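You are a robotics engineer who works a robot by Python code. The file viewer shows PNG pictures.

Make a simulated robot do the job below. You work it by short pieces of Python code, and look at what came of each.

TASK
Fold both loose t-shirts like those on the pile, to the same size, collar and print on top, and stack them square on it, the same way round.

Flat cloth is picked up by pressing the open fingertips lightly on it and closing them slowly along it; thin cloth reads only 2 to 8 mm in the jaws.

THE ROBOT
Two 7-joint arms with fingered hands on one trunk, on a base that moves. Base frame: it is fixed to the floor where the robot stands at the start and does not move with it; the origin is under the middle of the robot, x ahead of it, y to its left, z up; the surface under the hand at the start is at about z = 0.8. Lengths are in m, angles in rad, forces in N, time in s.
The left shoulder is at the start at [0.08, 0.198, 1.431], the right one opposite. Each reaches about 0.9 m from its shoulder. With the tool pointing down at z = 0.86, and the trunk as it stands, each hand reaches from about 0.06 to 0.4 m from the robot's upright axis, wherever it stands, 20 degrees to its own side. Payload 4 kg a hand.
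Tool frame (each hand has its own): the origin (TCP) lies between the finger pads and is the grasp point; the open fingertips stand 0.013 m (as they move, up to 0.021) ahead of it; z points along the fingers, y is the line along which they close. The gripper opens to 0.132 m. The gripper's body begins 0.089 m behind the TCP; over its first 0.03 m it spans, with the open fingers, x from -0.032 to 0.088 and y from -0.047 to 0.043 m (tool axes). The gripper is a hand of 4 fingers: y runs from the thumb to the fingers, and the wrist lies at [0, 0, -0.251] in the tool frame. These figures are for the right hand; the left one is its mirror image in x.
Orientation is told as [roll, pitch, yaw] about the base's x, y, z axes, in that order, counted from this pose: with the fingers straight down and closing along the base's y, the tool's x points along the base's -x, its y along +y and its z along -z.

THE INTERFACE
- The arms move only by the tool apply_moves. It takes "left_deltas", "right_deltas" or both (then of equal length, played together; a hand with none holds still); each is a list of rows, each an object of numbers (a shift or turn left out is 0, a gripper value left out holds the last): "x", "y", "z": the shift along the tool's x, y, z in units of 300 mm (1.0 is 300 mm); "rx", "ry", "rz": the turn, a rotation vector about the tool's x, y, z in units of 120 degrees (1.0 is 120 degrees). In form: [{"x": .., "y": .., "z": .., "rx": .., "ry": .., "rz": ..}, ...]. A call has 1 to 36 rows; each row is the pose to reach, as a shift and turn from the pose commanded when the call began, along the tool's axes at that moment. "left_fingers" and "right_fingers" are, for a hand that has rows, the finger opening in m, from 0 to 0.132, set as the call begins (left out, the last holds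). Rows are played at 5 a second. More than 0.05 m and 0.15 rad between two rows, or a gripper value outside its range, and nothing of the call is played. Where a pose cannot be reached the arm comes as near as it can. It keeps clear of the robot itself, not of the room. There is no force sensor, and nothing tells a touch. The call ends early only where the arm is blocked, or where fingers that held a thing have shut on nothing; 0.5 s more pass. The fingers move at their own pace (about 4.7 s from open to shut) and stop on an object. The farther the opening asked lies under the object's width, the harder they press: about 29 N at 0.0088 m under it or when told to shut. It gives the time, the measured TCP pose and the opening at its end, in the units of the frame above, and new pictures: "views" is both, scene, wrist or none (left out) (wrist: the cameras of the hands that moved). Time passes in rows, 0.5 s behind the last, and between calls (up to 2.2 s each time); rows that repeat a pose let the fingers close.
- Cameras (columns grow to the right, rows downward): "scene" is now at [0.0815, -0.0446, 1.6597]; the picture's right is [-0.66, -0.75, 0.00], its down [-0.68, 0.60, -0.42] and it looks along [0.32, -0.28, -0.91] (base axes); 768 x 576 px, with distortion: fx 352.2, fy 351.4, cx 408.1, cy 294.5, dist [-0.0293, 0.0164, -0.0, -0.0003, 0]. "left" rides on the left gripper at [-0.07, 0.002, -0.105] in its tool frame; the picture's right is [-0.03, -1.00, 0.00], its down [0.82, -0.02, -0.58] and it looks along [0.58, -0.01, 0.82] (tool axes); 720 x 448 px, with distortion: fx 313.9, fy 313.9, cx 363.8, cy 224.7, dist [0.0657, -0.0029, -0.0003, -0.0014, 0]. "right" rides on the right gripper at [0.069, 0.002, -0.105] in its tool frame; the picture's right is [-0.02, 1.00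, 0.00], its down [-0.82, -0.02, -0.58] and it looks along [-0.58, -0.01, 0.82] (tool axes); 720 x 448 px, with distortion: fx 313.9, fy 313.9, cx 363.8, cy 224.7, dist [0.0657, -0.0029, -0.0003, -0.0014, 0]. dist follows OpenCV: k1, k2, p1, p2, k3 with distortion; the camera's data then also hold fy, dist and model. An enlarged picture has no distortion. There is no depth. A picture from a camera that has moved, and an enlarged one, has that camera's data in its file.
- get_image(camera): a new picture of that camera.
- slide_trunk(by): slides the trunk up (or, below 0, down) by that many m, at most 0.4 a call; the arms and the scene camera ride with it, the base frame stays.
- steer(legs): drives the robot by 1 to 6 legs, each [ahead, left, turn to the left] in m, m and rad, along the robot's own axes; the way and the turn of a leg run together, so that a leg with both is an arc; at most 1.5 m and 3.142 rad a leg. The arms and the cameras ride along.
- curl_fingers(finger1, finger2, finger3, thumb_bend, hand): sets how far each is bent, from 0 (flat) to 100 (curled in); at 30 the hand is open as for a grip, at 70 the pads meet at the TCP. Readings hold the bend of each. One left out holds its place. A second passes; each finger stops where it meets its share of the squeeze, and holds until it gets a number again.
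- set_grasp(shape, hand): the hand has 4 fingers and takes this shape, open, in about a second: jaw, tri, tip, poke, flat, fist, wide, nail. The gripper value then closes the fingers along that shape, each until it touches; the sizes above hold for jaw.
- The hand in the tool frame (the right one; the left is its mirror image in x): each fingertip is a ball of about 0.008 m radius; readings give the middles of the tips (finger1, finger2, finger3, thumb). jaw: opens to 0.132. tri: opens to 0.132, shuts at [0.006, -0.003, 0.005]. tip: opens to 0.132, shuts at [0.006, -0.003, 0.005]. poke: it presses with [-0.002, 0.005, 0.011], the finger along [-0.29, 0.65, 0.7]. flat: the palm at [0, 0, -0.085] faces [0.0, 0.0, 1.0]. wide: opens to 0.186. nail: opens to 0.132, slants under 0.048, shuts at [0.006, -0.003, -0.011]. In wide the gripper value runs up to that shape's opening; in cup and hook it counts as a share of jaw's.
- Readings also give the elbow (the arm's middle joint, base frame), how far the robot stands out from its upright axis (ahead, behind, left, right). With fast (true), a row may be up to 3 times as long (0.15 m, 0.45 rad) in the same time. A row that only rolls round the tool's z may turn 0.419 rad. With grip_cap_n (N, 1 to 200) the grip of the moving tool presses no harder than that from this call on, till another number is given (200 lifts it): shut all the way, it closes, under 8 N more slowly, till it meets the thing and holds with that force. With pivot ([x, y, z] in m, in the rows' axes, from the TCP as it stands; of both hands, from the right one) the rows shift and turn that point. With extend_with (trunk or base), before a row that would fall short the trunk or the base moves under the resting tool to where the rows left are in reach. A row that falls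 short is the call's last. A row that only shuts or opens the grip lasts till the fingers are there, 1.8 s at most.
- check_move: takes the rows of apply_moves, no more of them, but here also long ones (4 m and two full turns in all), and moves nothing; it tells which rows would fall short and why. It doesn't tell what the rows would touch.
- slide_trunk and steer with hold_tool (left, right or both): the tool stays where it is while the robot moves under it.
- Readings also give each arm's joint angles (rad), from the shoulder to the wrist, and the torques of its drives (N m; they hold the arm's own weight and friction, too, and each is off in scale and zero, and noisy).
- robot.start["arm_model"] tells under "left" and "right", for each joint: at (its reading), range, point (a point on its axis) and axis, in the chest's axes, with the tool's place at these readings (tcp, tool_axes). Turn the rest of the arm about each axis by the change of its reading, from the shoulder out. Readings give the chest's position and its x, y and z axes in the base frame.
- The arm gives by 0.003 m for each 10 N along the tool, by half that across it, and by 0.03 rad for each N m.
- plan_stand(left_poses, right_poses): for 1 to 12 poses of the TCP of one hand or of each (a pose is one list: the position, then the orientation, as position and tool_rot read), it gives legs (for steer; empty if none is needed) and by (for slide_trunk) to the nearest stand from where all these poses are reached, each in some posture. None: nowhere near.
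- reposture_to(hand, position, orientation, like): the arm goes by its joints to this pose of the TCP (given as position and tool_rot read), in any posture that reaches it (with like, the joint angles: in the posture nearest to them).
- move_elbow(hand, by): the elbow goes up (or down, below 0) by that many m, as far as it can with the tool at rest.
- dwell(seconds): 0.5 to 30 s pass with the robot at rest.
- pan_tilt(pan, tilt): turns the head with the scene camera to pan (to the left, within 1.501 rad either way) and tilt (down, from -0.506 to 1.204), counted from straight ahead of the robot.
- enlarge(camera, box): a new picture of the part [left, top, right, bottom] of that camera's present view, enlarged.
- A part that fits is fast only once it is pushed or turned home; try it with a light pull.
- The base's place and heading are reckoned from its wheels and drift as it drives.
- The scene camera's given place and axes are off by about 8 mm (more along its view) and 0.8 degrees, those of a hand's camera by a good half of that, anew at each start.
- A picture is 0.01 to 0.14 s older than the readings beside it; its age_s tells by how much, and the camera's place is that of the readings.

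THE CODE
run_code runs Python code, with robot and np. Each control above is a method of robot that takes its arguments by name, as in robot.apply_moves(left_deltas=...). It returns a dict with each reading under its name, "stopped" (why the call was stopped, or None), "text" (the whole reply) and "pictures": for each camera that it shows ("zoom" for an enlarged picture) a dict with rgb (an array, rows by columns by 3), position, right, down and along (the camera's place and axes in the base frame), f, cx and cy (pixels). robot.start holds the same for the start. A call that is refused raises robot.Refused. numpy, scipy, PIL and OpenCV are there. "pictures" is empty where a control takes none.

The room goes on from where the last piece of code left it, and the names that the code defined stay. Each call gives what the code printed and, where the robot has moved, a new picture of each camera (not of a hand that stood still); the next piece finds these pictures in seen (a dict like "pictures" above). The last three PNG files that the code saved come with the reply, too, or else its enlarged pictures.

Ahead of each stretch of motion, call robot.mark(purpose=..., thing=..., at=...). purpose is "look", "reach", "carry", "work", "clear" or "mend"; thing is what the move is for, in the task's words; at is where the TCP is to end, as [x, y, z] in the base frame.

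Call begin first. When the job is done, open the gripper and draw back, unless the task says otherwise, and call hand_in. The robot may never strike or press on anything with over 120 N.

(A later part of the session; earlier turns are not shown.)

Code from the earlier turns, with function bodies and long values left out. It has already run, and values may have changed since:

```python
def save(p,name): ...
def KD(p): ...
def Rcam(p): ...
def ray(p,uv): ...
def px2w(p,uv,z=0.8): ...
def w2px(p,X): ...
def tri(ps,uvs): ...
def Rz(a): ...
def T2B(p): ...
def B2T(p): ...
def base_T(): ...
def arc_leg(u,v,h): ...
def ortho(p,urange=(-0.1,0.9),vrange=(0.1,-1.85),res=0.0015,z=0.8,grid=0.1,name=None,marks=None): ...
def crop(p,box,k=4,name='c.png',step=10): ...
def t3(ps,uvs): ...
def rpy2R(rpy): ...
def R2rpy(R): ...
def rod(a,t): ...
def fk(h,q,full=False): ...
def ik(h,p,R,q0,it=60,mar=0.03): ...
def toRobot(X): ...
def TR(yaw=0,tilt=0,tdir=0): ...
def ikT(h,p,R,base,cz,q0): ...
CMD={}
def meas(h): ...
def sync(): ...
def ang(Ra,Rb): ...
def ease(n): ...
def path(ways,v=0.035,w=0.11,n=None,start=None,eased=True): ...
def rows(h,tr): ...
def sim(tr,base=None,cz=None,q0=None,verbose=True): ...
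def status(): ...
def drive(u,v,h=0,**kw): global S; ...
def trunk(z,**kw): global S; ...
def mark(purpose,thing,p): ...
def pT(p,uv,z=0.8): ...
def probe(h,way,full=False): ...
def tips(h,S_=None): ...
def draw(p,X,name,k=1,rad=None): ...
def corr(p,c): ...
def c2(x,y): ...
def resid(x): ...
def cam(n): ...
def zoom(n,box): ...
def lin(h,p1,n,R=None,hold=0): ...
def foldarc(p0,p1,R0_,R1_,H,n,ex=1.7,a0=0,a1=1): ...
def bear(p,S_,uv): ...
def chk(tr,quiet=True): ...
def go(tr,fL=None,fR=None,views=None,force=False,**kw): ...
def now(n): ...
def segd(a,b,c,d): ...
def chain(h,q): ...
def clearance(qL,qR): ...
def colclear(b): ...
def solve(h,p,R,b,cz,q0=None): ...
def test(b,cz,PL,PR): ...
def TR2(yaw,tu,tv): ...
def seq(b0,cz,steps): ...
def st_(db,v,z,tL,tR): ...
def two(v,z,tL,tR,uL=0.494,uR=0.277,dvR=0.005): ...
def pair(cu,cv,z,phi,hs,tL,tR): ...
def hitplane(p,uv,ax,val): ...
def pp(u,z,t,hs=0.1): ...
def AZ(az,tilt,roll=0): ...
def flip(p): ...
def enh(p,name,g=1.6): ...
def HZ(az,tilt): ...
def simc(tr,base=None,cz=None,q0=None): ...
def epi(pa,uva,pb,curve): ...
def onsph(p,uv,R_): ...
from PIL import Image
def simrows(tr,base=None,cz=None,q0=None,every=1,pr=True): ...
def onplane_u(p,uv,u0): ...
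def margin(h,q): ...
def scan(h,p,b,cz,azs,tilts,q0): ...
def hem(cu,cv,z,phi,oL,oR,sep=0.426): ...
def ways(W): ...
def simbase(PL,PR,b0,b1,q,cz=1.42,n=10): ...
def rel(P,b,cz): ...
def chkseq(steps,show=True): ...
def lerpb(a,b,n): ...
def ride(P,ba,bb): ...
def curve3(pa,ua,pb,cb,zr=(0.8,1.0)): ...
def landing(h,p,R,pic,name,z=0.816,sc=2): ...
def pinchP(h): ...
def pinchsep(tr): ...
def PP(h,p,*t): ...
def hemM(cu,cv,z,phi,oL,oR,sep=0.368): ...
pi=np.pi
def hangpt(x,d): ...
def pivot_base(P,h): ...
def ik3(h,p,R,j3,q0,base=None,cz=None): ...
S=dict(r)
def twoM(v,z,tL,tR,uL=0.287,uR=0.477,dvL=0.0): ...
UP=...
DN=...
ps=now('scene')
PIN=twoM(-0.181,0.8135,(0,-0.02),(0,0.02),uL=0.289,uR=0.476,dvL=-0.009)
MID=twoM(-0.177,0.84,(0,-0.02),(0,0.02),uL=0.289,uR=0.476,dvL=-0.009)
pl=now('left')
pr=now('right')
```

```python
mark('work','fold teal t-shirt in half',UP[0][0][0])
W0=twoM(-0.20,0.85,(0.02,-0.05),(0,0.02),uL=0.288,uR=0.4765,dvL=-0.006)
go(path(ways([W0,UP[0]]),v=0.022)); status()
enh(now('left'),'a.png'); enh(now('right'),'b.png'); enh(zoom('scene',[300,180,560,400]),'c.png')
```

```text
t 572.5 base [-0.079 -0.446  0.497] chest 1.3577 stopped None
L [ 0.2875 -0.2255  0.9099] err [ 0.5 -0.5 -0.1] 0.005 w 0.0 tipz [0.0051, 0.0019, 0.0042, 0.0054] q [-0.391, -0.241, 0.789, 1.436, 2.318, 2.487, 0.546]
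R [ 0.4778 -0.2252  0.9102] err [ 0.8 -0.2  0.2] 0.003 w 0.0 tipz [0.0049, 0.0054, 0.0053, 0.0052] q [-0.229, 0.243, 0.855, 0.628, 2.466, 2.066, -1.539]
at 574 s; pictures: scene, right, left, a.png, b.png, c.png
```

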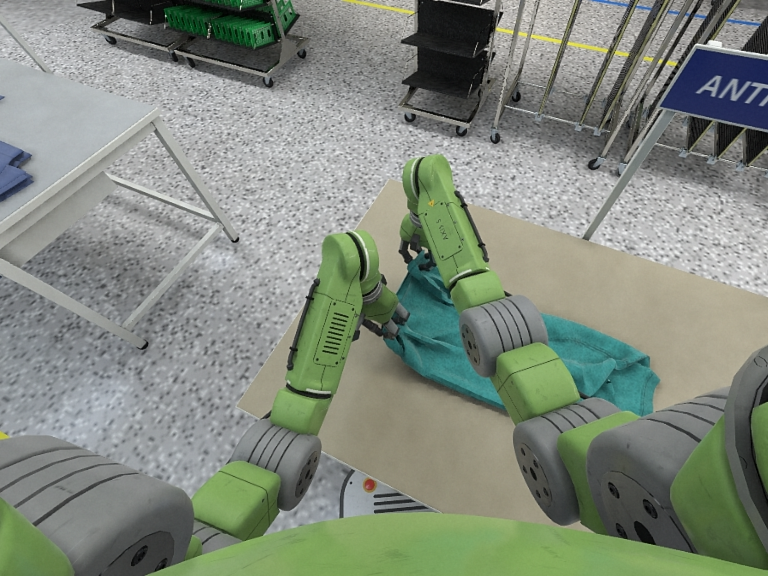

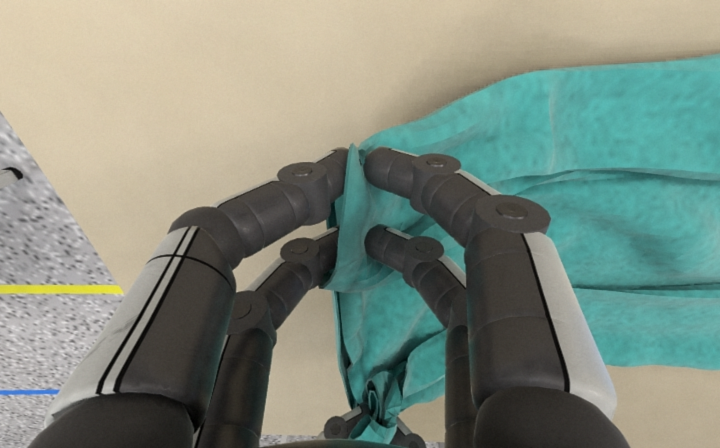

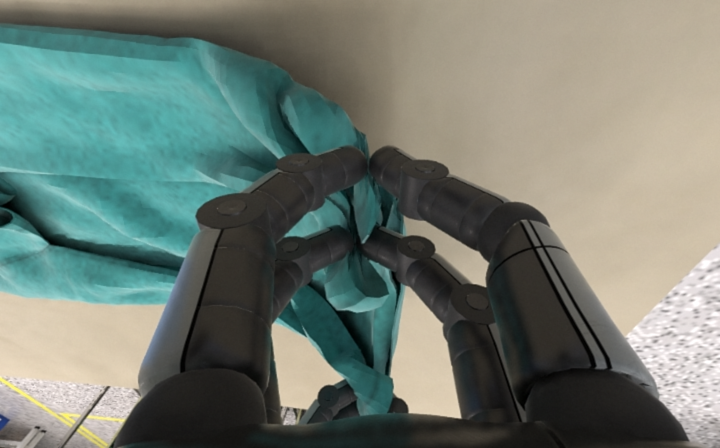

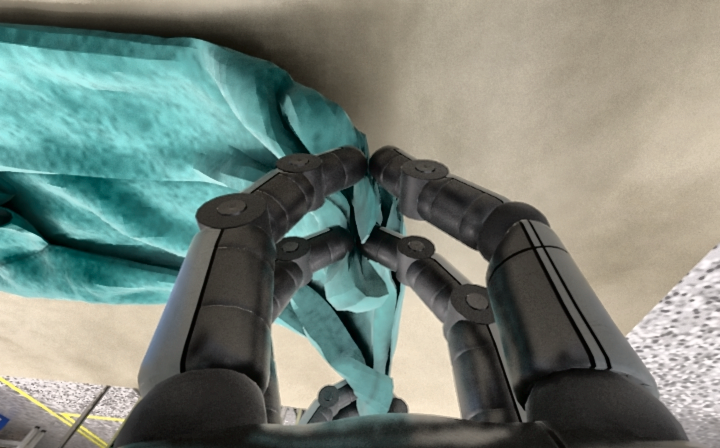

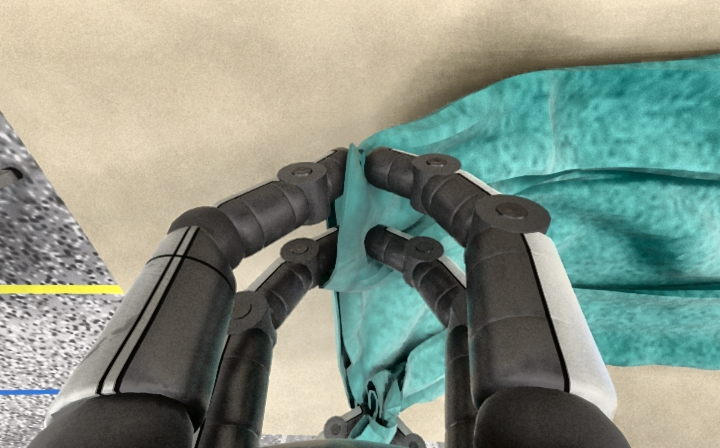

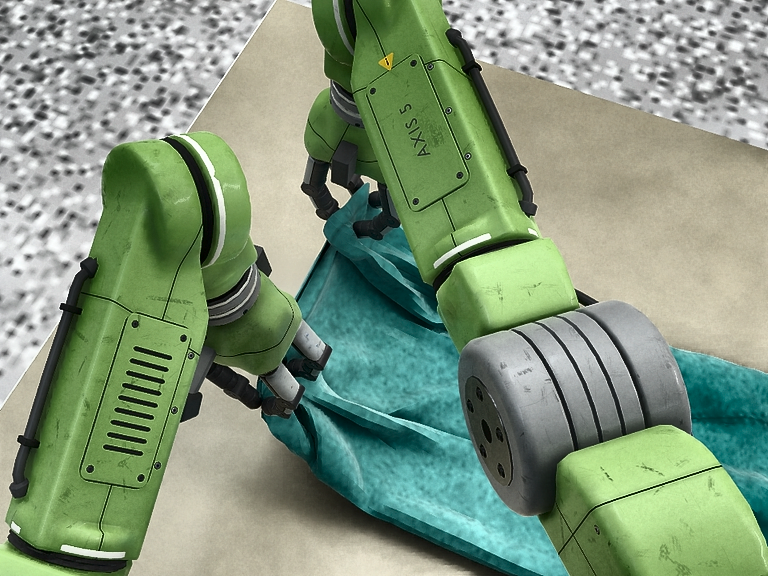

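```python
mark('work','fold teal t-shirt in half',UP[2][0][0])
go(path(ways(UP[1:]),v=0.026)); status()
enh(now('left'),'a.png'); enh(now('right'),'b.png'); ortho(now('scene'),(0.1,0.7),(0.0,-0.95),0.001,0.808,0.05,'c.png');
```

```text
t 577.3 base [-0.079 -0.446  0.497] chest 1.3556 stopped None
L [ 0.287  -0.4213  1.0248] err [ 0.  -1.3 -0.2] 0.002 w 0.0 tipz [0.0051, 0.0028, 0.0039, 0.0054] q [-0.845, -0.206, 0.829, 1.693, 2.321, 2.545, 1.009]
R [ 0.478  -0.4208  1.025 ] err [ 1.  -0.8  0. ] 0.004 w 0.0 tipz [0.0049, 0.0037, 0.0053, 0.0052] q [0.169, -0.408, 1.52, 0.956, 2.269, 2.492, -2.183]
at 578 s; pictures: scene, right, left, a.png, b.png, c.png
```

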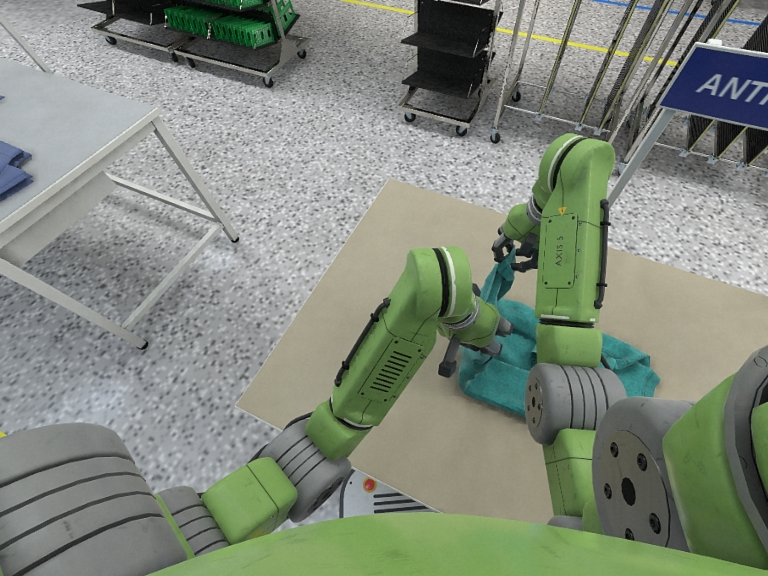

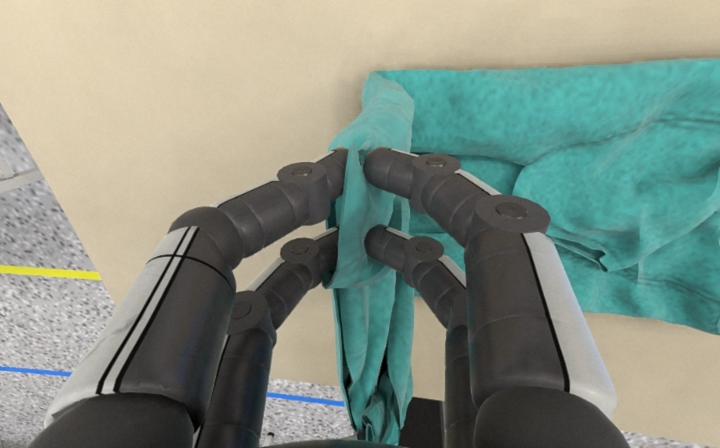

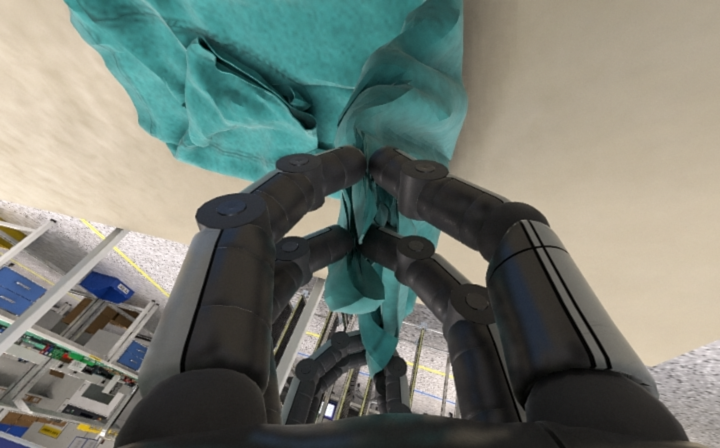

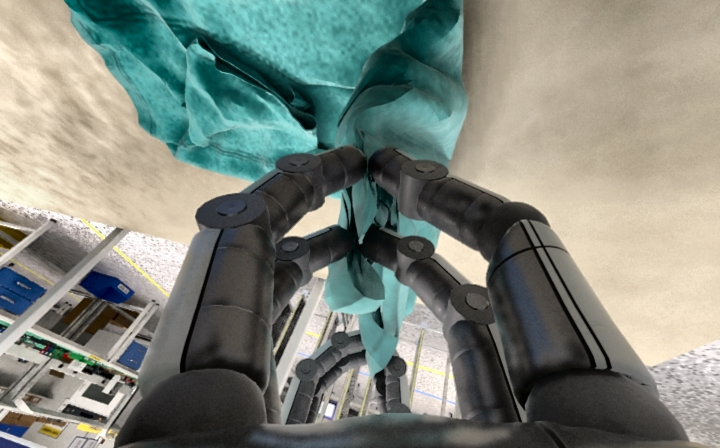

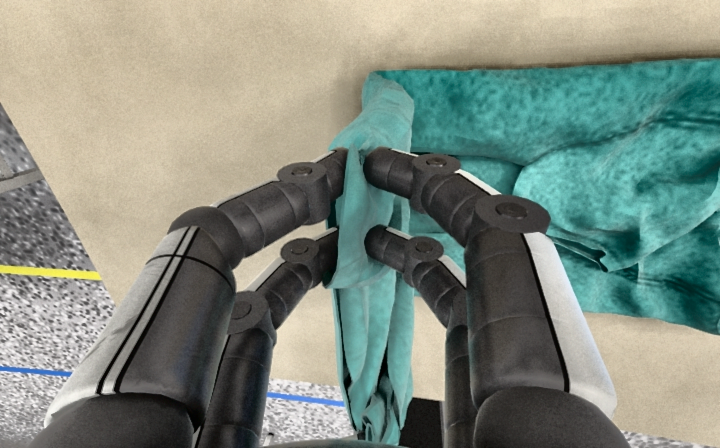

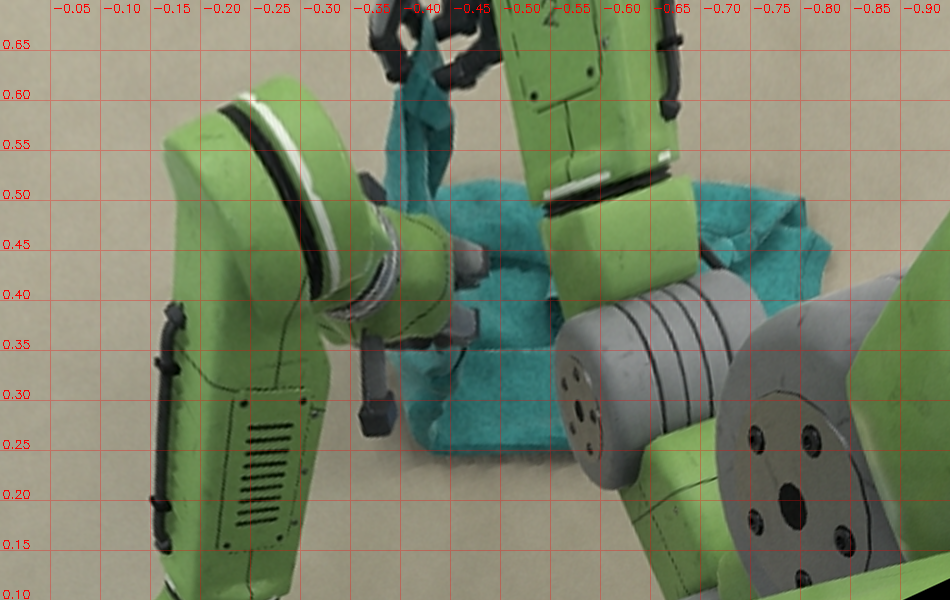

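```python
mark('work','fold teal t-shirt in half',CMD['L'][0])
r=drive(-0.075,-0.775,0.5,hold_tool='both'); print(S.get('cut short')); status()
enh(now('left'),'a.png'); enh(now('right'),'b.png'); ortho(now('scene'),(0.1,0.7),(-0.1,-1.05),0.001,0.808,0.05,'c.png');
```

```text
None
t 585.0 base [-0.079 -0.771  0.497] chest 1.3556 stopped None
L [ 0.2858 -0.4197  1.0243] err [0. 0. 0.] 0.000 w 0.0 tipz [0.0051, 0.0028, 0.0039, 0.0054] q [0.093, -0.29, 1.196, 1.248, 2.36, 2.794, -0.019]
R [ 0.4768 -0.4206  1.0241] err [0. 0. 0.] 0.000 w 0.0 tipz [0.0049, 0.0037, 0.0053, 0.0052] q [-0.398, 0.661, 0.665, 0.548, 2.435, 2.096, -1.384]
at 585 s; pictures: scene, a.png, b.png, c.png
```

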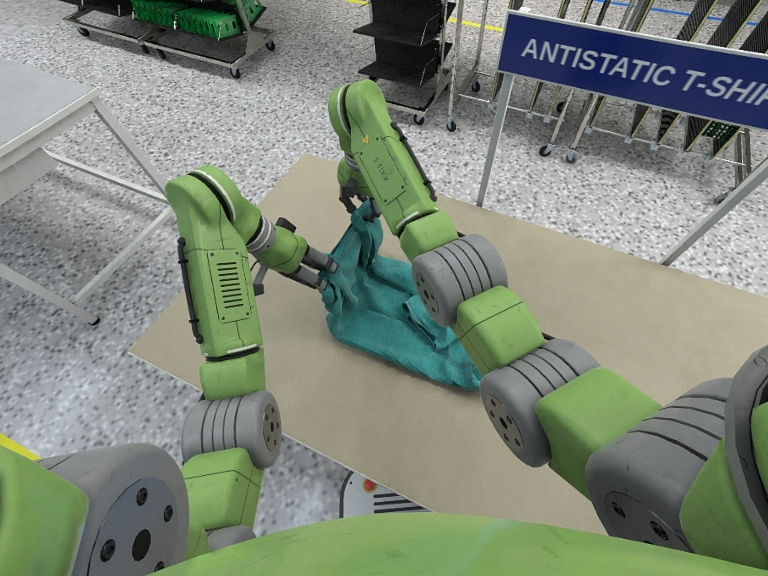

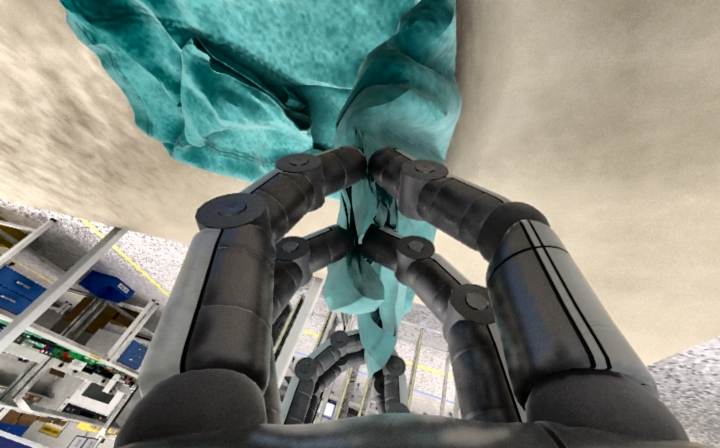

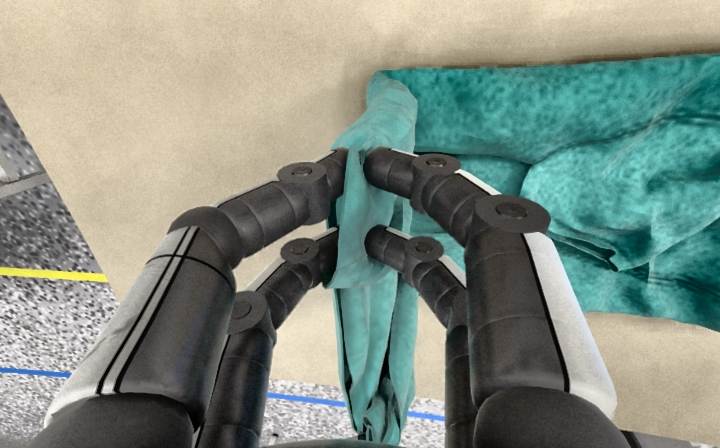

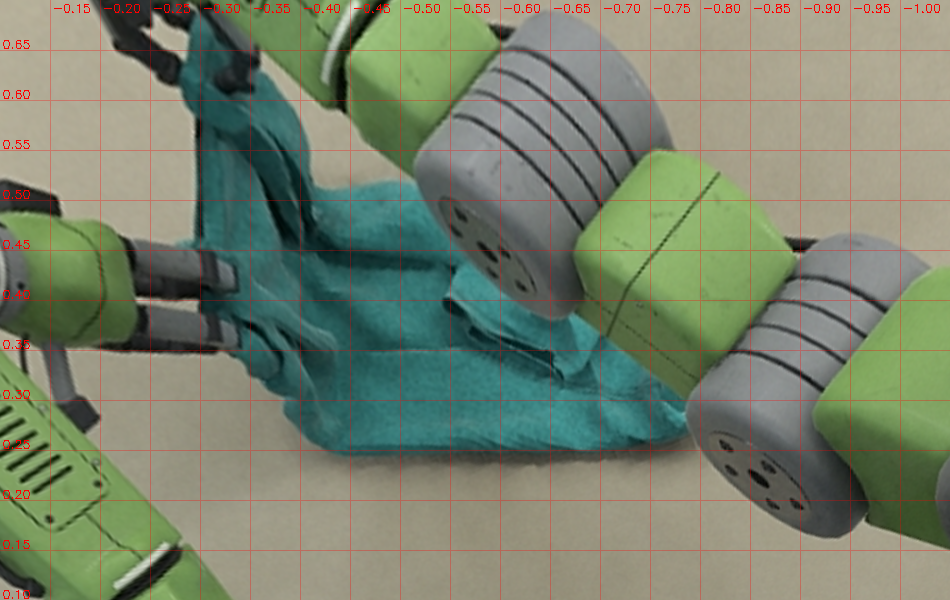

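```python
E1=twoM(-0.722,0.868,(0.05,0.27),(0.01,0.09))
mark('work','fold teal t-shirt in half',DN[2][0][0])
go(path(ways([DN[0],DN[1],E1]),v=0.026)); status()
enh(now('left'),'a.png'); enh(now('right'),'b.png'); ortho(now('scene'),(0.1,0.7),(-0.1,-1.05),0.001,0.815,0.05,'c.png');
```

```text
left hand would fall short: row 16, 17 (row 16: the arm would meet the other arm; short by 0.007 m and 0.087 rad; another posture of the arm reaches the last pose; with extend_with the robot looks for a place from which the rows are in reach)
Traceback (most recent call last):
  File "code217", line 3, in <module>
    go(path(ways([DN[0],DN[1],E1]),v=0.026)); status()
    ~~^^^^^^^^^^^^^^^^^^^^^^^^^^^^^^^^^^^^^^
  File "code37", line 10, in go
    if not force and not chk(tr): raise RuntimeError('not in reach; nothing moved')
                                  ^^^^^^^^^^^^^^^^^^^^^^^^^^^^^^^^^^^^^^^^^^^^^^^^^
RuntimeError: not in reach; nothing moved
at 585 s; pictures: scene
```

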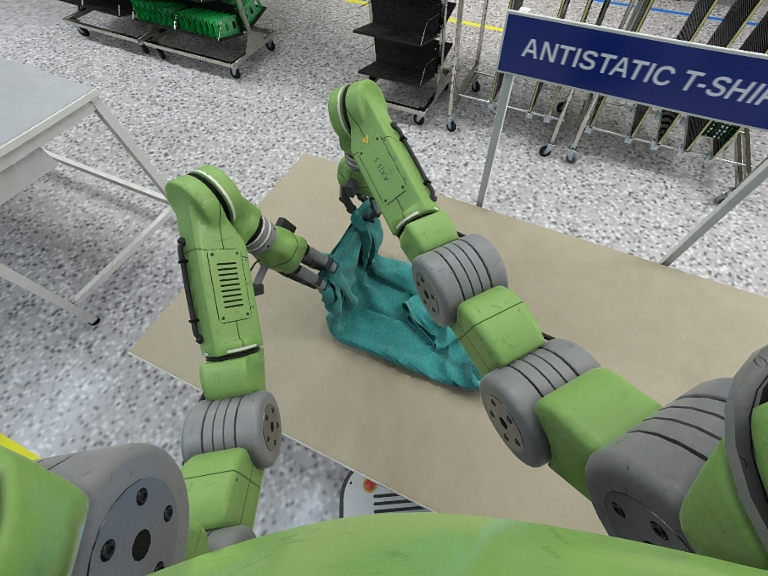

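```python
E1=twoM(-0.722,0.868,(0.05,-0.27),(0.01,0.09))
print(E1[0][1][:,2],DN[2][0][1][:,2],E1[1][1][:,2],DN[2][1][1][:,2])
mark('work','fold teal t-shirt in half',DN[2][0][0])
go(path(ways([DN[0],DN[1],E1]),v=0.026)); status()
enh(now('left'),'a.png'); enh(now('right'),'b.png'); ortho(now('scene'),(0.1,0.7),(-0.1,-1.05),0.001,0.815,0.05,'c.png');
```

```text
[ 0.0494 -0.2666 -0.9625] [ 0.0296 -0.2667 -0.9633] [ 0.01    0.0899 -0.9959] [ 0.      0.0799 -0.9968]
t 588.6 base [-0.079 -0.771  0.497] chest 1.3556 stopped None
L [ 0.287  -0.7241  0.8678] err [ 0.  -2.1 -0.2] 0.001 w 0.0 tipz [0.0051, 0.0028, 0.0039, 0.0054] q [-0.749, -0.07, 0.454, 1.515, 2.606, 2.217, 1.103]
R [ 0.4771 -0.7241  0.8679] err [ 0.1 -2.1 -0.1] 0.001 w 0.0 tipz [0.0049, 0.0049, 0.0053, 0.0052] q [0.098, -0.209, 1.009, 0.949, 2.499, 2.107, -1.883]
at 590 s; pictures: scene, right, left, a.png, b.png, c.png
```

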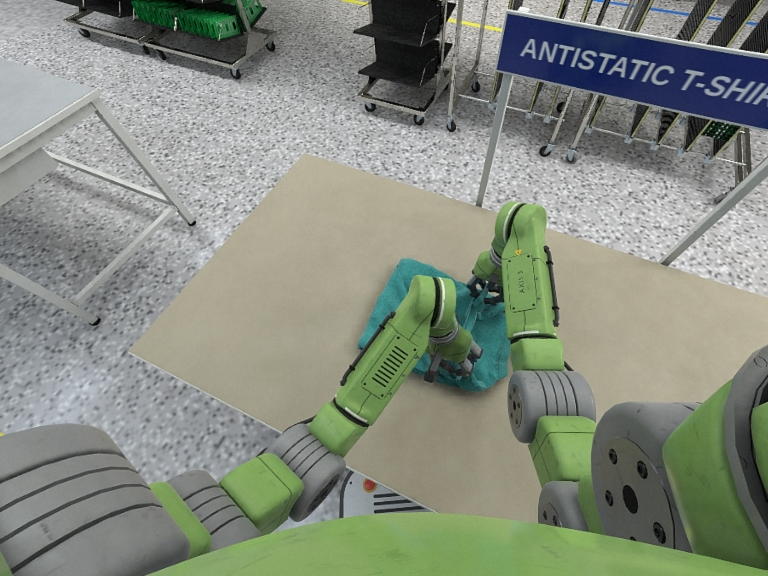

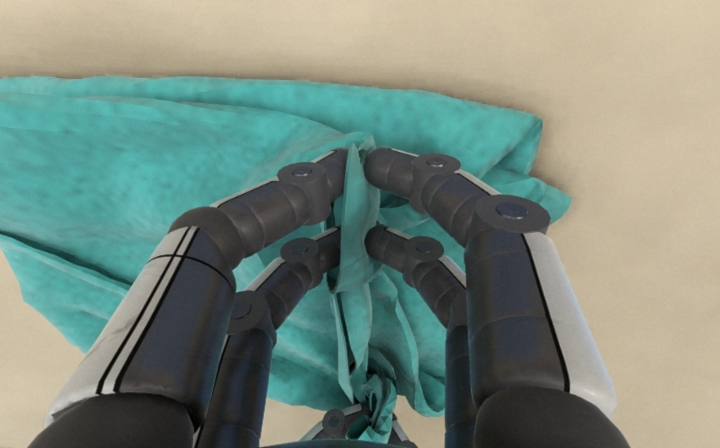

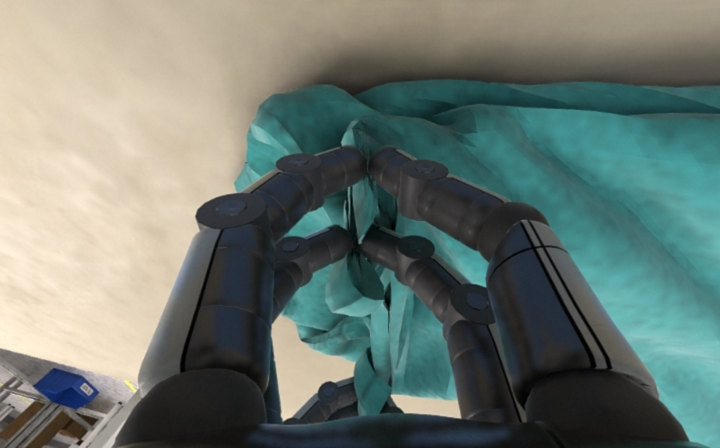

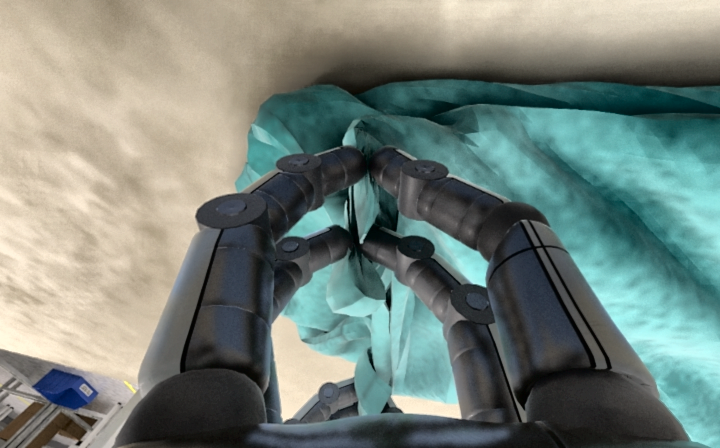

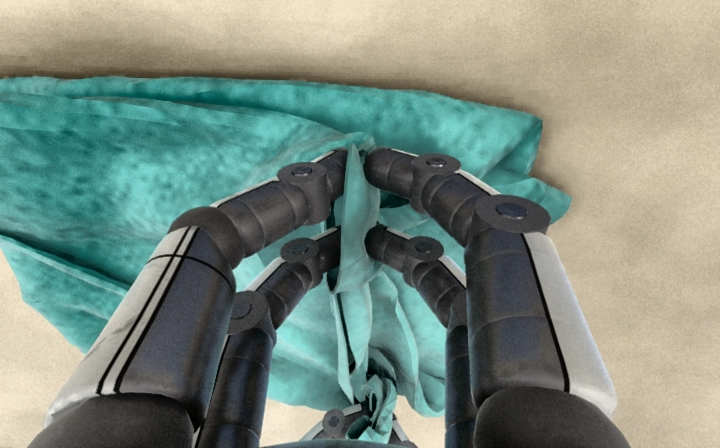

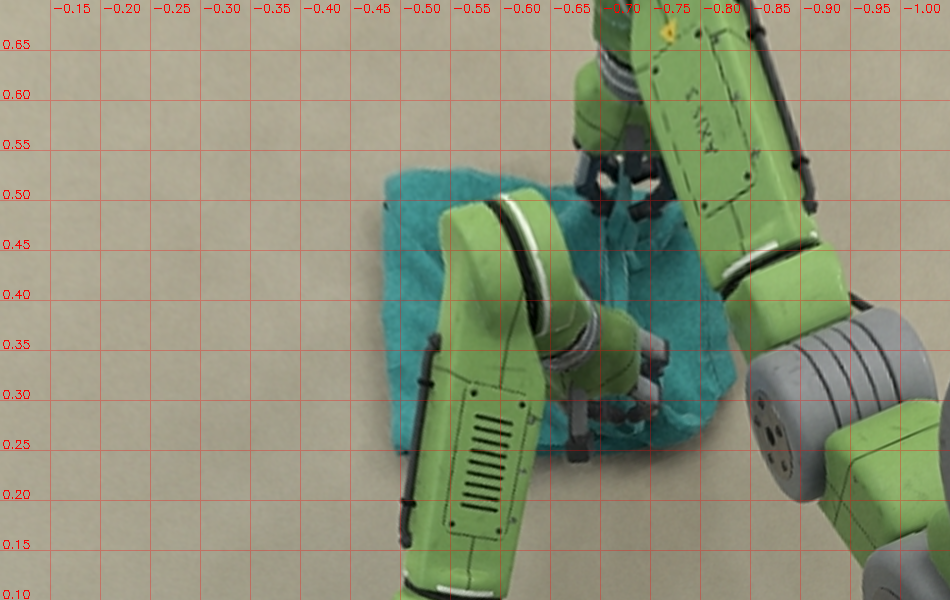

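```python
ps=now('scene'); z=zoom('scene',[340,230,540,410]); Image.fromarray(z['rgb']).save('a.png')
pr=now('right'); pl=now('left')
for nm,uv,zz in [('R collar tip far',(571,200),0.805),('R shoulder corner far',(542,120),0.81),('R near collar tip',(443,412),0.805),('R fold edge',(22,300),0.82),('R fold edge2',(0,245),0.82)]:
    print(nm,np.ravel(pT(pr,uv,zz)).round(3))
for nm,uv,zz in [('L near shoulder',(250,110),0.81),('L near',(238,188),0.805),('L far collar',(305,342),0.805)]:
    print(nm,np.ravel(pT(pl,uv,zz)).round(3))
ortho(z,(0.2,0.6),(-0.4,-0.9),0.0006,0.82,0.05,'b.png');
```

```text
R collar tip far [ 0.45  -0.842  0.805]
R shoulder corner far [ 0.497 -0.811  0.81 ]
R near collar tip [ 0.194 -0.799  0.805]
R fold edge [ 0.357 -0.456  0.82 ]
R fold edge2 [ 0.412 -0.477  0.82 ]
L near shoulder [ 0.273 -0.812  0.81 ]
L near [ 0.332 -0.84   0.805]
L far collar [ 0.52  -0.81   0.805]
at 594 s; pictures: a.png, b.png
```

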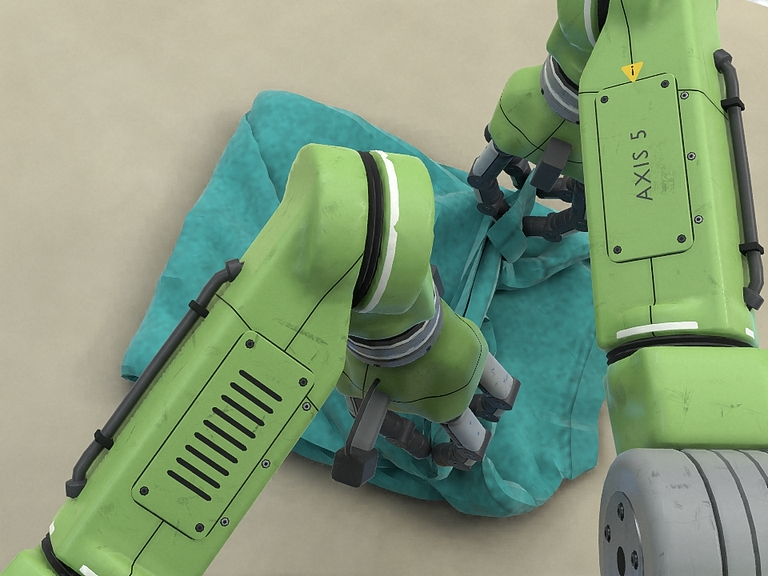

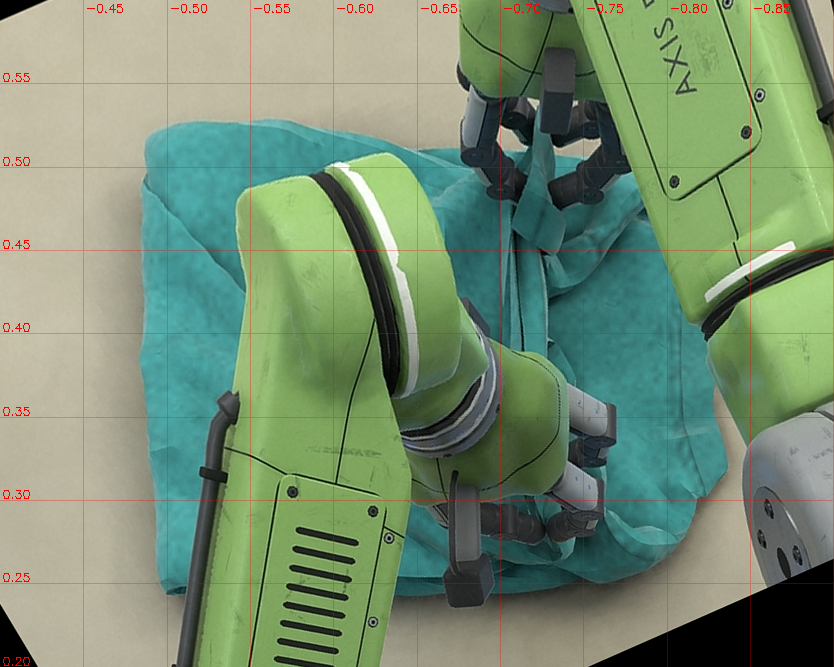

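```python
E2=twoM(-0.733,0.845,(0.03,-0.25),(0.0,0.1))
mark('work','fold teal t-shirt in half',E2[0][0])
go(path(ways([E2]),v=0.012)); status()
mark('clear','teal t-shirt hem',E2[0][0]+np.array([0,-0.02,0.05]))
tr={h:lin(h,CMD[h][0]+np.array([0,-0.018,0.002]),6) for h in 'LR'}
for h in 'LR':
    p,R=tr[h][-1]; tr[h]+=[(p+np.array([0,-0.001*i,dz]),R) for i,dz in enumerate([0.004,0.012,0.025,0.04,0.05],1)]
go(tr,0.038,0.038); status()
enh(now('left'),'a.png'); enh(now('right'),'b.png'); Image.fromarray(zoom('scene',[340,230,540,410])['rgb']).save('c.png')
```

```text
t 595.2 base [-0.079 -0.771  0.497] chest 1.3556 stopped None
L [ 0.2867 -0.734   0.8457] err [-0.3 -1.   0.7] 0.004 w 0.0 tipz [0.0051, 0.0028, 0.0039, 0.0054] q [-0.784, -0.03, 0.405, 1.461, 2.627, 2.147, 1.164]
R [ 0.4776 -0.7344  0.8452] err [ 0.6 -1.4  0.2] 0.003 w 0.0 tipz [0.0049, 0.0049, 0.0053, 0.0052] q [0.131, -0.199, 0.953, 0.944, 2.555, 2.039, -1.878]
t 598.5 base [-0.079 -0.771  0.497] chest 1.3556 stopped None
L [ 0.2864 -0.7578  0.8967] err [-0.6 -1.8 -0.3] 0.002 w 0.0384 tipz [0.0049, 0.0051, 0.0043, 0.0039] q [-0.841, -0.026, 0.51, 1.484, 2.503, 2.342, 1.124]
R [ 0.4776 -0.7575  0.8966] err [ 0.6 -1.5 -0.4] 0.003 w 0.0376 tipz [0.0048, 0.0046, 0.0052, 0.0047] q [0.183, -0.279, 1.117, 0.977, 2.447, 2.229, -2.032]
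at 599 s; pictures: scene, right, left, a.png, b.png, c.png
```

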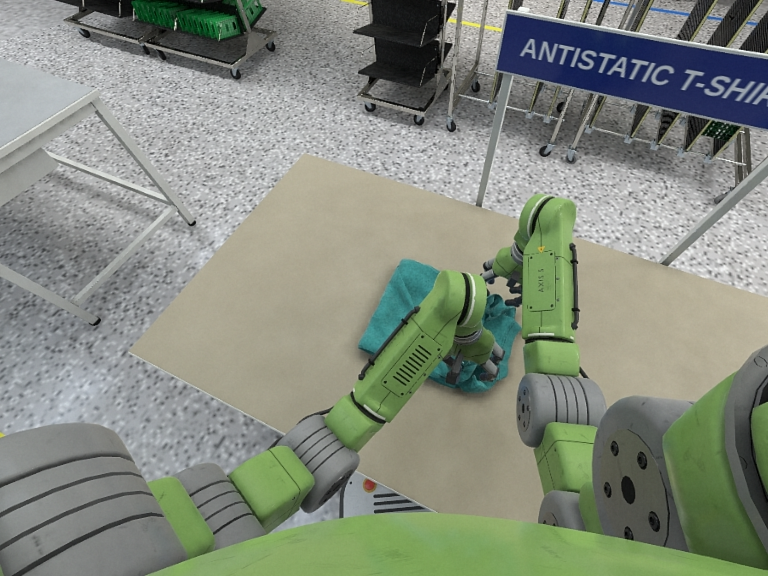

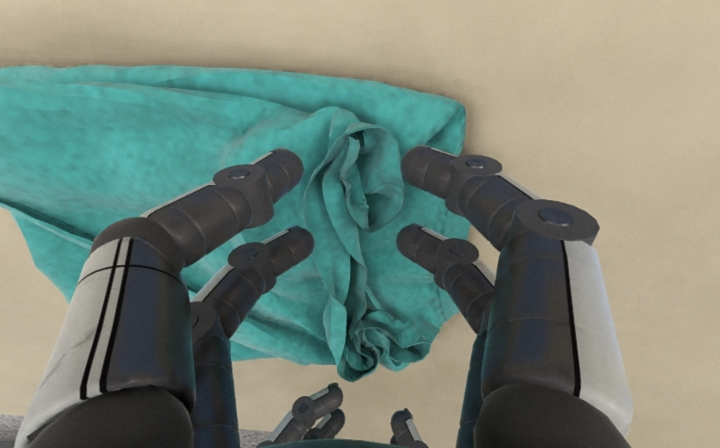

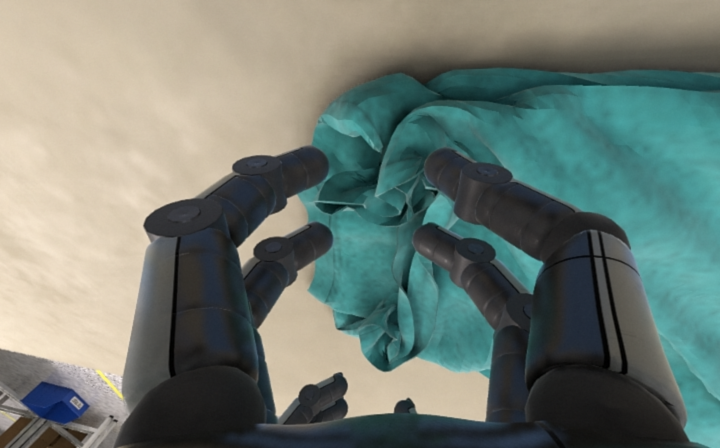

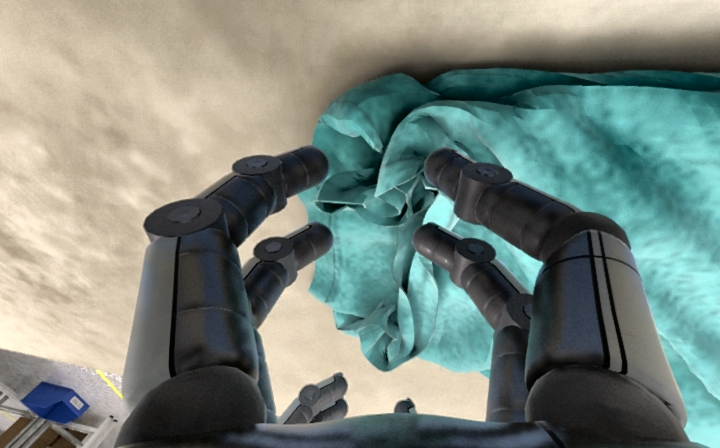

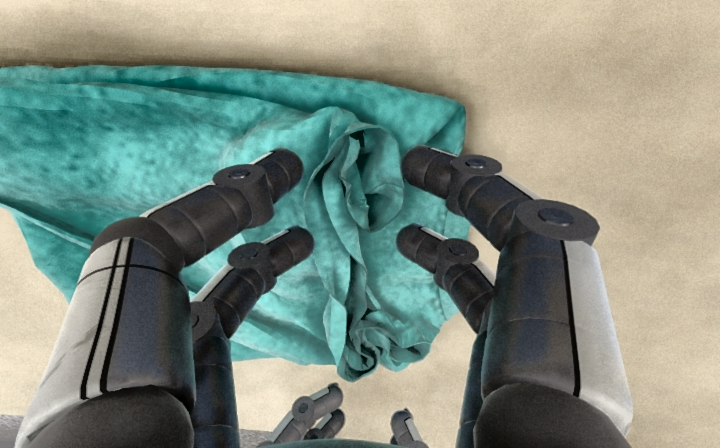

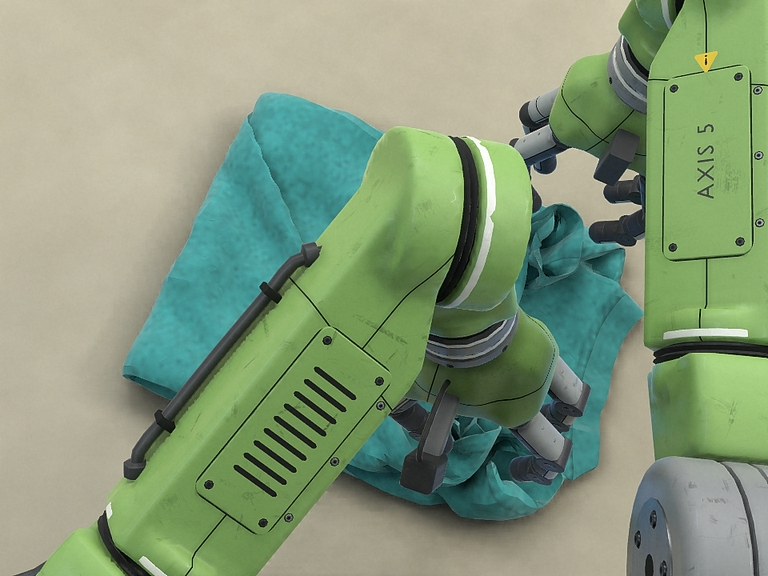

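```python
def ispair(x):
    try: return len(x)==2 and len(x[0])==2 and np.shape(x[0][0])==(3,) and np.shape(x[0][1])==(3,3)
    except Exception: return False
for k,x in list(globals().items()):
    if k.startswith('_'): continue
    try:
        if ispair(x): print(k,'pair',np.round(x[0][0],3),np.round(x[1][0],3),np.round(x[0][1][:,2],2),np.round(x[1][1][:,2],2))
        elif isinstance(x,(list,tuple)) and len(x)>0 and all(ispair(y) for y in x):
            print(k,'list')
            for y in x: print('    ',np.round(y[0][0],3),np.round(y[1][0],3),np.round(y[0][1][:,2],2),np.round(y[1][1][:,2],2))
    except Exception as e: pass
```

```text
W list
     [ 0.156 -0.168  0.817] [ 0.609 -0.166  0.821] [ 0.  0. -1.] [ 0.17  0.14 -0.98]
W1 list
     [ 0.344 -0.826  0.874] [ 0.612 -0.934  1.05 ] [ 0.04 -0.02 -1.  ] [ 0.29  0.03 -0.96]
     [ 0.344 -0.851  1.029] [ 0.617 -1.066  1.118] [ 0.25 -0.15 -0.96] [ 0.47 -0.1  -0.88]
     [ 0.352 -0.894  1.261] [ 0.623 -1.133  1.287] [ 0.56 -0.38 -0.73] [ 0.62 -0.19 -0.76]
     [ 0.364 -0.95   1.555] [ 0.634 -1.185  1.565] [ 0.78 -0.53 -0.34] [ 0.74 -0.25 -0.62]
W2 list
     [ 0.191 -1.084  1.476] [ 0.556 -1.074  1.486] [ 0.91  0.11 -0.41] [ 0.71  0.3  -0.64]
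     [ 0.186 -0.93   1.287] [ 0.556 -0.919  1.293] [ 0.66  0.17 -0.73] [ 0.71  0.39 -0.58]
pre pair [ 0.326 -0.113  1.014] [ 0.367 -0.601  1.024] [ 0.  0. -1.] [ 0.08 -0.01 -1.  ]
WR pair [ 0.668 -0.65   0.832] [ 0.715 -0.662  0.835] [ 0.1   0.03 -1.  ] [ 0.27  0.07 -0.96]
WL pair [ 0.122 -0.65   0.832] [ 0.082 -0.66   0.835] [ 0.  0. -1.] [ 0.  0. -1.]
cur pair [ 0.177 -0.505  1.083] [ 0.57  -0.495  1.089] [ 0.68  0.19 -0.71] [ 0.7   0.38 -0.6 ]
W3 pair [ 0.186 -0.65   1.157] [ 0.556 -0.639  1.163] [ 0.66  0.17 -0.73] [ 0.71  0.39 -0.58]
W4 list
     [ 0.174 -0.392  0.99 ] [ 0.572 -0.385  0.993] [ 0.52  0.08 -0.85] [ 0.63  0.34 -0.7 ]
     [ 0.174 -0.289  0.909] [ 0.573 -0.284  0.91 ] [ 0.34  0.   -0.94] [ 0.55  0.34 -0.76]
     [ 0.175 -0.219  0.846] [ 0.572 -0.218  0.866] [ 0.24 -0.07 -0.97] [ 0.48  0.33 -0.81]
w pair [ 0.348 -0.987  1.555] [ 0.631 -1.217  1.565] [ 0.76 -0.55 -0.34] [ 0.73 -0.29 -0.62]
wb pair [ 0.173 -1.118  1.555] [ 0.537 -1.107  1.565] [ 0.94  0.09 -0.34] [ 0.74  0.26 -0.62]
hov pair [ 0.575 -0.175  0.885] [ 0.675 -0.655  0.895] [ 0.  0. -1.] [ 0.08  0.   -1.  ]
mid pair [ 0.515 -0.197  0.865] [ 0.52  -0.627  0.95 ] [ 0.05  0.   -1.  ] [ 0.2   0.   -0.98]
pin pair [ 0.578 -0.197  0.814] [ 0.692 -0.627  0.814] [ 0.  0. -1.] [ 0.  0. -1.]
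end pair [ 0.46  -0.197  0.825] [ 0.35  -0.627  0.84 ] [ 0.  0. -1.] [ 0.05  0.   -1.  ]
mid2 pair [ 0.48  -0.197  0.85 ] [ 0.41  -0.627  0.915] [ 0.  0. -1.] [ 0.2   0.   -0.98]
HOV pair [ 0.287 -0.16   0.885] [ 0.477 -0.16   0.885] [ 0.04 -0.08 -1.  ] [ 0.    0.03 -1.  ]
UP list
     [ 0.287 -0.225  0.91 ] [ 0.477 -0.225  0.91 ] [ 0.07 -0.14 -0.99] [ 0.02  0.05 -1.  ]
     [ 0.287 -0.32   0.985] [ 0.477 -0.32   0.985] [ 0.16 -0.24 -0.96] [ 0.05  0.1  -0.99]
     [ 0.287 -0.42   1.025] [ 0.477 -0.42   1.025] [ 0.26 -0.29 -0.92] [ 0.1   0.14 -0.99]
DN list
     [ 0.287 -0.57   1.   ] [ 0.477 -0.57   1.   ] [ 0.2  -0.27 -0.94] [ 0.06  0.12 -0.99]
     [ 0.287 -0.69   0.915] [ 0.477 -0.69   0.915] [ 0.08 -0.27 -0.96] [ 0.02  0.1  -0.99]
     [ 0.287 -0.745  0.845] [ 0.477 -0.745  0.845] [ 0.03 -0.27 -0.96] [ 0.    0.08 -1.  ]
PIN pair [ 0.289 -0.19   0.814] [ 0.476 -0.181  0.814] [ 0.   -0.02 -1.  ] [ 0.    0.02 -1.  ]
MID pair [ 0.289 -0.186  0.84 ] [ 0.476 -0.177  0.84 ] [ 0.   -0.02 -1.  ] [ 0.    0.02 -1.  ]
W0 pair [ 0.288 -0.206  0.85 ] [ 0.476 -0.2    0.85 ] [ 0.02 -0.05 -1.  ] [ 0.    0.02 -1.  ]
E1 pair [ 0.287 -0.722  0.868] [ 0.477 -0.722  0.868] [ 0.05 -0.27 -0.96] [ 0.01  0.09 -1.  ]
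E2 pair [ 0.287 -0.733  0.845] [ 0.477 -0.733  0.845] [ 0.03 -0.25 -0.97] [ 0.   0.1 -1. ]
at 599 s; pictures: none, as the robot has not moved
```

```python
b0=tuple(base_T()); cz0=S['chest position'][2]
A1=pair(0.383,-0.65,0.915,pi,0.097,(-0.2,0),(0.03,0))
A2=pair(0.385,-0.52,0.885,pi,0.1,(-0.15,0),(-0.1,0))
A3=pair(0.385,-0.509,0.8185,pi,0.1,(-0.15,0),(-0.15,0))
A4=pair(0.385,-0.509,0.891,pi,0.1,(-0.15,0),(-0.15,0))
L1=pair(0.385,-0.56,1.0,pi,0.1,(-0.05,-0.15),(0.1,-0.1))
L2=pair(0.385,-0.62,1.12,pi-0.1,0.1,(0.1,-0.45),(0.3,-0.3))
L3=pair(0.385,-0.62,1.21,pi-0.35,0.1,(0.3,-0.55),(0.5,-0.4))
L4=pair(0.385,-0.58,1.25,pi-0.7,0.1,(0.55,-0.35),(0.65,-0.2))
L5=pair(0.385,-0.53,1.25,pi/2+b0[2],0.1,(0.7,0),(0.7,0))
bP=(-0.27,-1.486,0.01)
F0=tuple(ride(P,b0,bP) for P in L5)
LAY=[pair(u,-1.486,z+0.025,pi/2,0.1,(t,0),(t,0)) for u,z,t in [(0.475,1.185,0.65),(0.462,1.15,0.62),(0.435,1.122,0.6),(0.36,1.08,0.6),(0.27,1.015,0.6),(0.185,0.94,0.65),(0.128,0.882,0.7),(0.113,0.868,0.72)]]
print(F0[0][0],F0[1][0])
chkseq([(b0,cz0,A1),(b0,cz0,A2),(b0,cz0,A3)]+[(b0,1.428,x) for x in (A4,L1,L2,L3,L4,L5)]+[(bP,1.428,x) for x in [F0]+LAY])
```

```text
[ 0.2518 -1.3899  1.25  ] [ 0.2538 -1.5899  1.25  ]
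right hand would fall short: row 3, 4 (row 3: the arm is stretched; short by 0.012 m and 0.017 rad; the last pose is in reach with the trunk moved by 0.05 m; with extend_with the robot looks for a place from which the rows are in reach)
1 [-0.08 -0.77  0.5 ] v -0.65 z 0.92 e 0.000 0.000 clr 0.038 mar 0.26 0.50 Rwrist [ 0.55 -0.17 -0.19] [-0.6 -0.1  0.7  1.4  2.3  2.6  0.7] [-0.1  0.   1.   0.8  2.4  2.2 -1.8]
2 [-0.08 -0.77  0.5 ] v -0.52 z 0.89 e 0.000 0.000 clr 0.044 mar 0.34 0.39 Rwrist [ 0.63 -0.03 -0.22] [-0.3 -0.1  0.7  1.4  2.3  2.5  0.4] [-0.3  0.7  0.4  0.4  2.4  2.  -1.4]
3 [-0.08 -0.77  0.5 ] v -0.51 z 0.82 e 0.000 0.016 clr 0.050 mar 0.37 0.21 Rwrist [ 0.63 -0.01 -0.28] [-0.3 -0.   0.4  1.4  2.5  2.2  0.6] [-0.3  1.2 -0.2  0.3  2.6  1.5 -1.2]
4 [-0.08 -0.77  0.5 ] v -0.51 z 0.89 e 0.000 0.016 clr 0.050 mar 0.37 0.21 Rwrist [ 0.63 -0.01 -0.28] [-0.3 -0.   0.4  1.4  2.5  2.2  0.6] [-0.3  1.2 -0.2  0.3  2.6  1.5 -1.2]
5 [-0.08 -0.77  0.5 ] v -0.56 z 1.00 e 0.000 0.085 clr 0.086 mar 0.35 0.03 Rwrist [ 0.67 -0.07 -0.2 ] [-0.5 -0.2  0.7  1.6  2.2  2.5  0.6] [-0.2  1.5 -0.4  0.1  2.7  1.4 -1.3]
6 [-0.08 -0.77  0.5 ] v -0.61 z 1.12 e 0.000 0.191 clr 0.101 mar 0.31 0.03 Rwrist [ 0.71 -0.15 -0.07] [-0.7 -0.4  0.9  1.9  2.   2.6  0.6] [-0.1  1.7 -0.4  0.1  2.7  1.6 -1.4]
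7 [-0.08 -0.77  0.5 ] v -0.59 z 1.21 e 0.000 0.249 clr 0.115 mar 0.27 0.03 Rwrist [ 0.71 -0.14  0.05] [-0.7 -0.5  1.2  1.9  1.9  2.6  0.2] [-0.1  1.9 -0.4  0.1  2.6  1.8 -1.2]
8 [-0.08 -0.77  0.5 ] v -0.52 z 1.25 e 0.000 0.260 clr 0.130 mar 0.23 0.03 Rwrist [ 0.7  -0.12  0.1 ] [-0.5 -0.5  1.4  1.7  1.9  2.5 -0.3] [-0.1  2.  -0.4  0.1  2.5  1.9 -0.8]
9 [-0.08 -0.77  0.5 ] v -0.44 z 1.25 e 0.000 0.264 clr 0.094 mar 0.24 0.03 Rwrist [0.67 0.   0.1 ] [-0.4 -0.4  1.4  1.5  2.   2.3 -0.6] [-0.3  2.  -0.4  0.1  2.3  1.9 -0.2]
10 [-0.27 -1.49  0.01] v -1.39 z 1.25 e 0.000 0.264 clr 0.094 mar 0.24 0.03 Rwrist [0.67 0.   0.1 ] [-0.4 -0.4  1.4  1.5  2.   2.3 -0.6] [-0.3  2.  -0.4  0.1  2.3  1.9 -0.2]
11 [-0.27 -1.49  0.01] v -1.39 z 1.21 e 0.000 0.091 clr 0.087 mar 0.41 0.03 Rwrist [ 0.7  -0.08  0.01] [-0.2  0.5  0.8  0.8  2.5  1.8 -0.4] [-0.2  1.9 -0.4  0.1  2.7  1.2 -0.1]
12 [-0.27 -1.49  0.01] v -1.39 z 1.17 e 0.000 0.096 clr 0.086 mar 0.40 0.03 Rwrist [ 0.7  -0.08 -0.03] [-0.2  0.4  0.8  0.9  2.5  1.8 -0.4] [-0.2  1.8 -0.4  0.1  2.7  1.2 -0.1]
13 [-0.27 -1.49  0.01] v -1.39 z 1.15 e 0.000 0.112 clr 0.087 mar 0.41 0.03 Rwrist [ 0.7  -0.07 -0.06] [-0.2  0.3  0.9  0.9  2.5  1.8 -0.4] [-0.2  1.8 -0.4  0.1  2.7  1.2 -0.1]
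14 [-0.27 -1.49  0.01] v -1.39 z 1.10 e 0.000 0.165 clr 0.087 mar 0.44 0.03 Rwrist [ 0.69 -0.05 -0.1 ] [-0.2 -0.1  1.   1.2  2.4  1.8 -0.4] [-0.2  1.7 -0.4  0.1  2.6  1.3 -0. ]
15 [-0.27 -1.49  0.01] v -1.39 z 1.04 e 0.000 0.219 clr 0.075 mar 0.42 0.03 Rwrist [ 0.64  0.01 -0.2 ] [-0.3 -0.4  1.   1.5  2.4  1.7 -0.3] [-0.3  1.5 -0.4  0.1  2.5  1.3  0.2]
16 [-0.27 -1.49  0.01] v -1.39 z 0.96 e 0.000 0.250 clr -0.065 mar 0.39 0.03 Rwrist [ 0.46  0.11 -0.4 ] [-0.4 -0.7  0.8  1.7  2.5  1.4  0. ] [-0.7  1.2 -0.4  0.1  1.9  1.1  1.2]
17 [-0.27 -1.49  0.01] v -1.39 z 0.91 e 0.000 0.229 clr -0.002 mar 0.36 0.03 Rwrist [ 0.24  0.05 -0.56] [-0.6 -0.8  0.6  1.8  2.4  1.2  0.4] [-1.   0.8 -0.4  0.1  1.3  1.2  2.1]
18 [-0.27 -1.49  0.01] v -1.39 z 0.89 e 0.000 0.219 clr 0.014 mar 0.34 0.03 Rwrist [ 0.21  0.02 -0.58] [-0.6 -0.8  0.6  1.8  2.4  1.1  0.5] [-1.   0.7 -0.4  0.1  1.2  1.2  2.2]
at 599 s; pictures: scene
```

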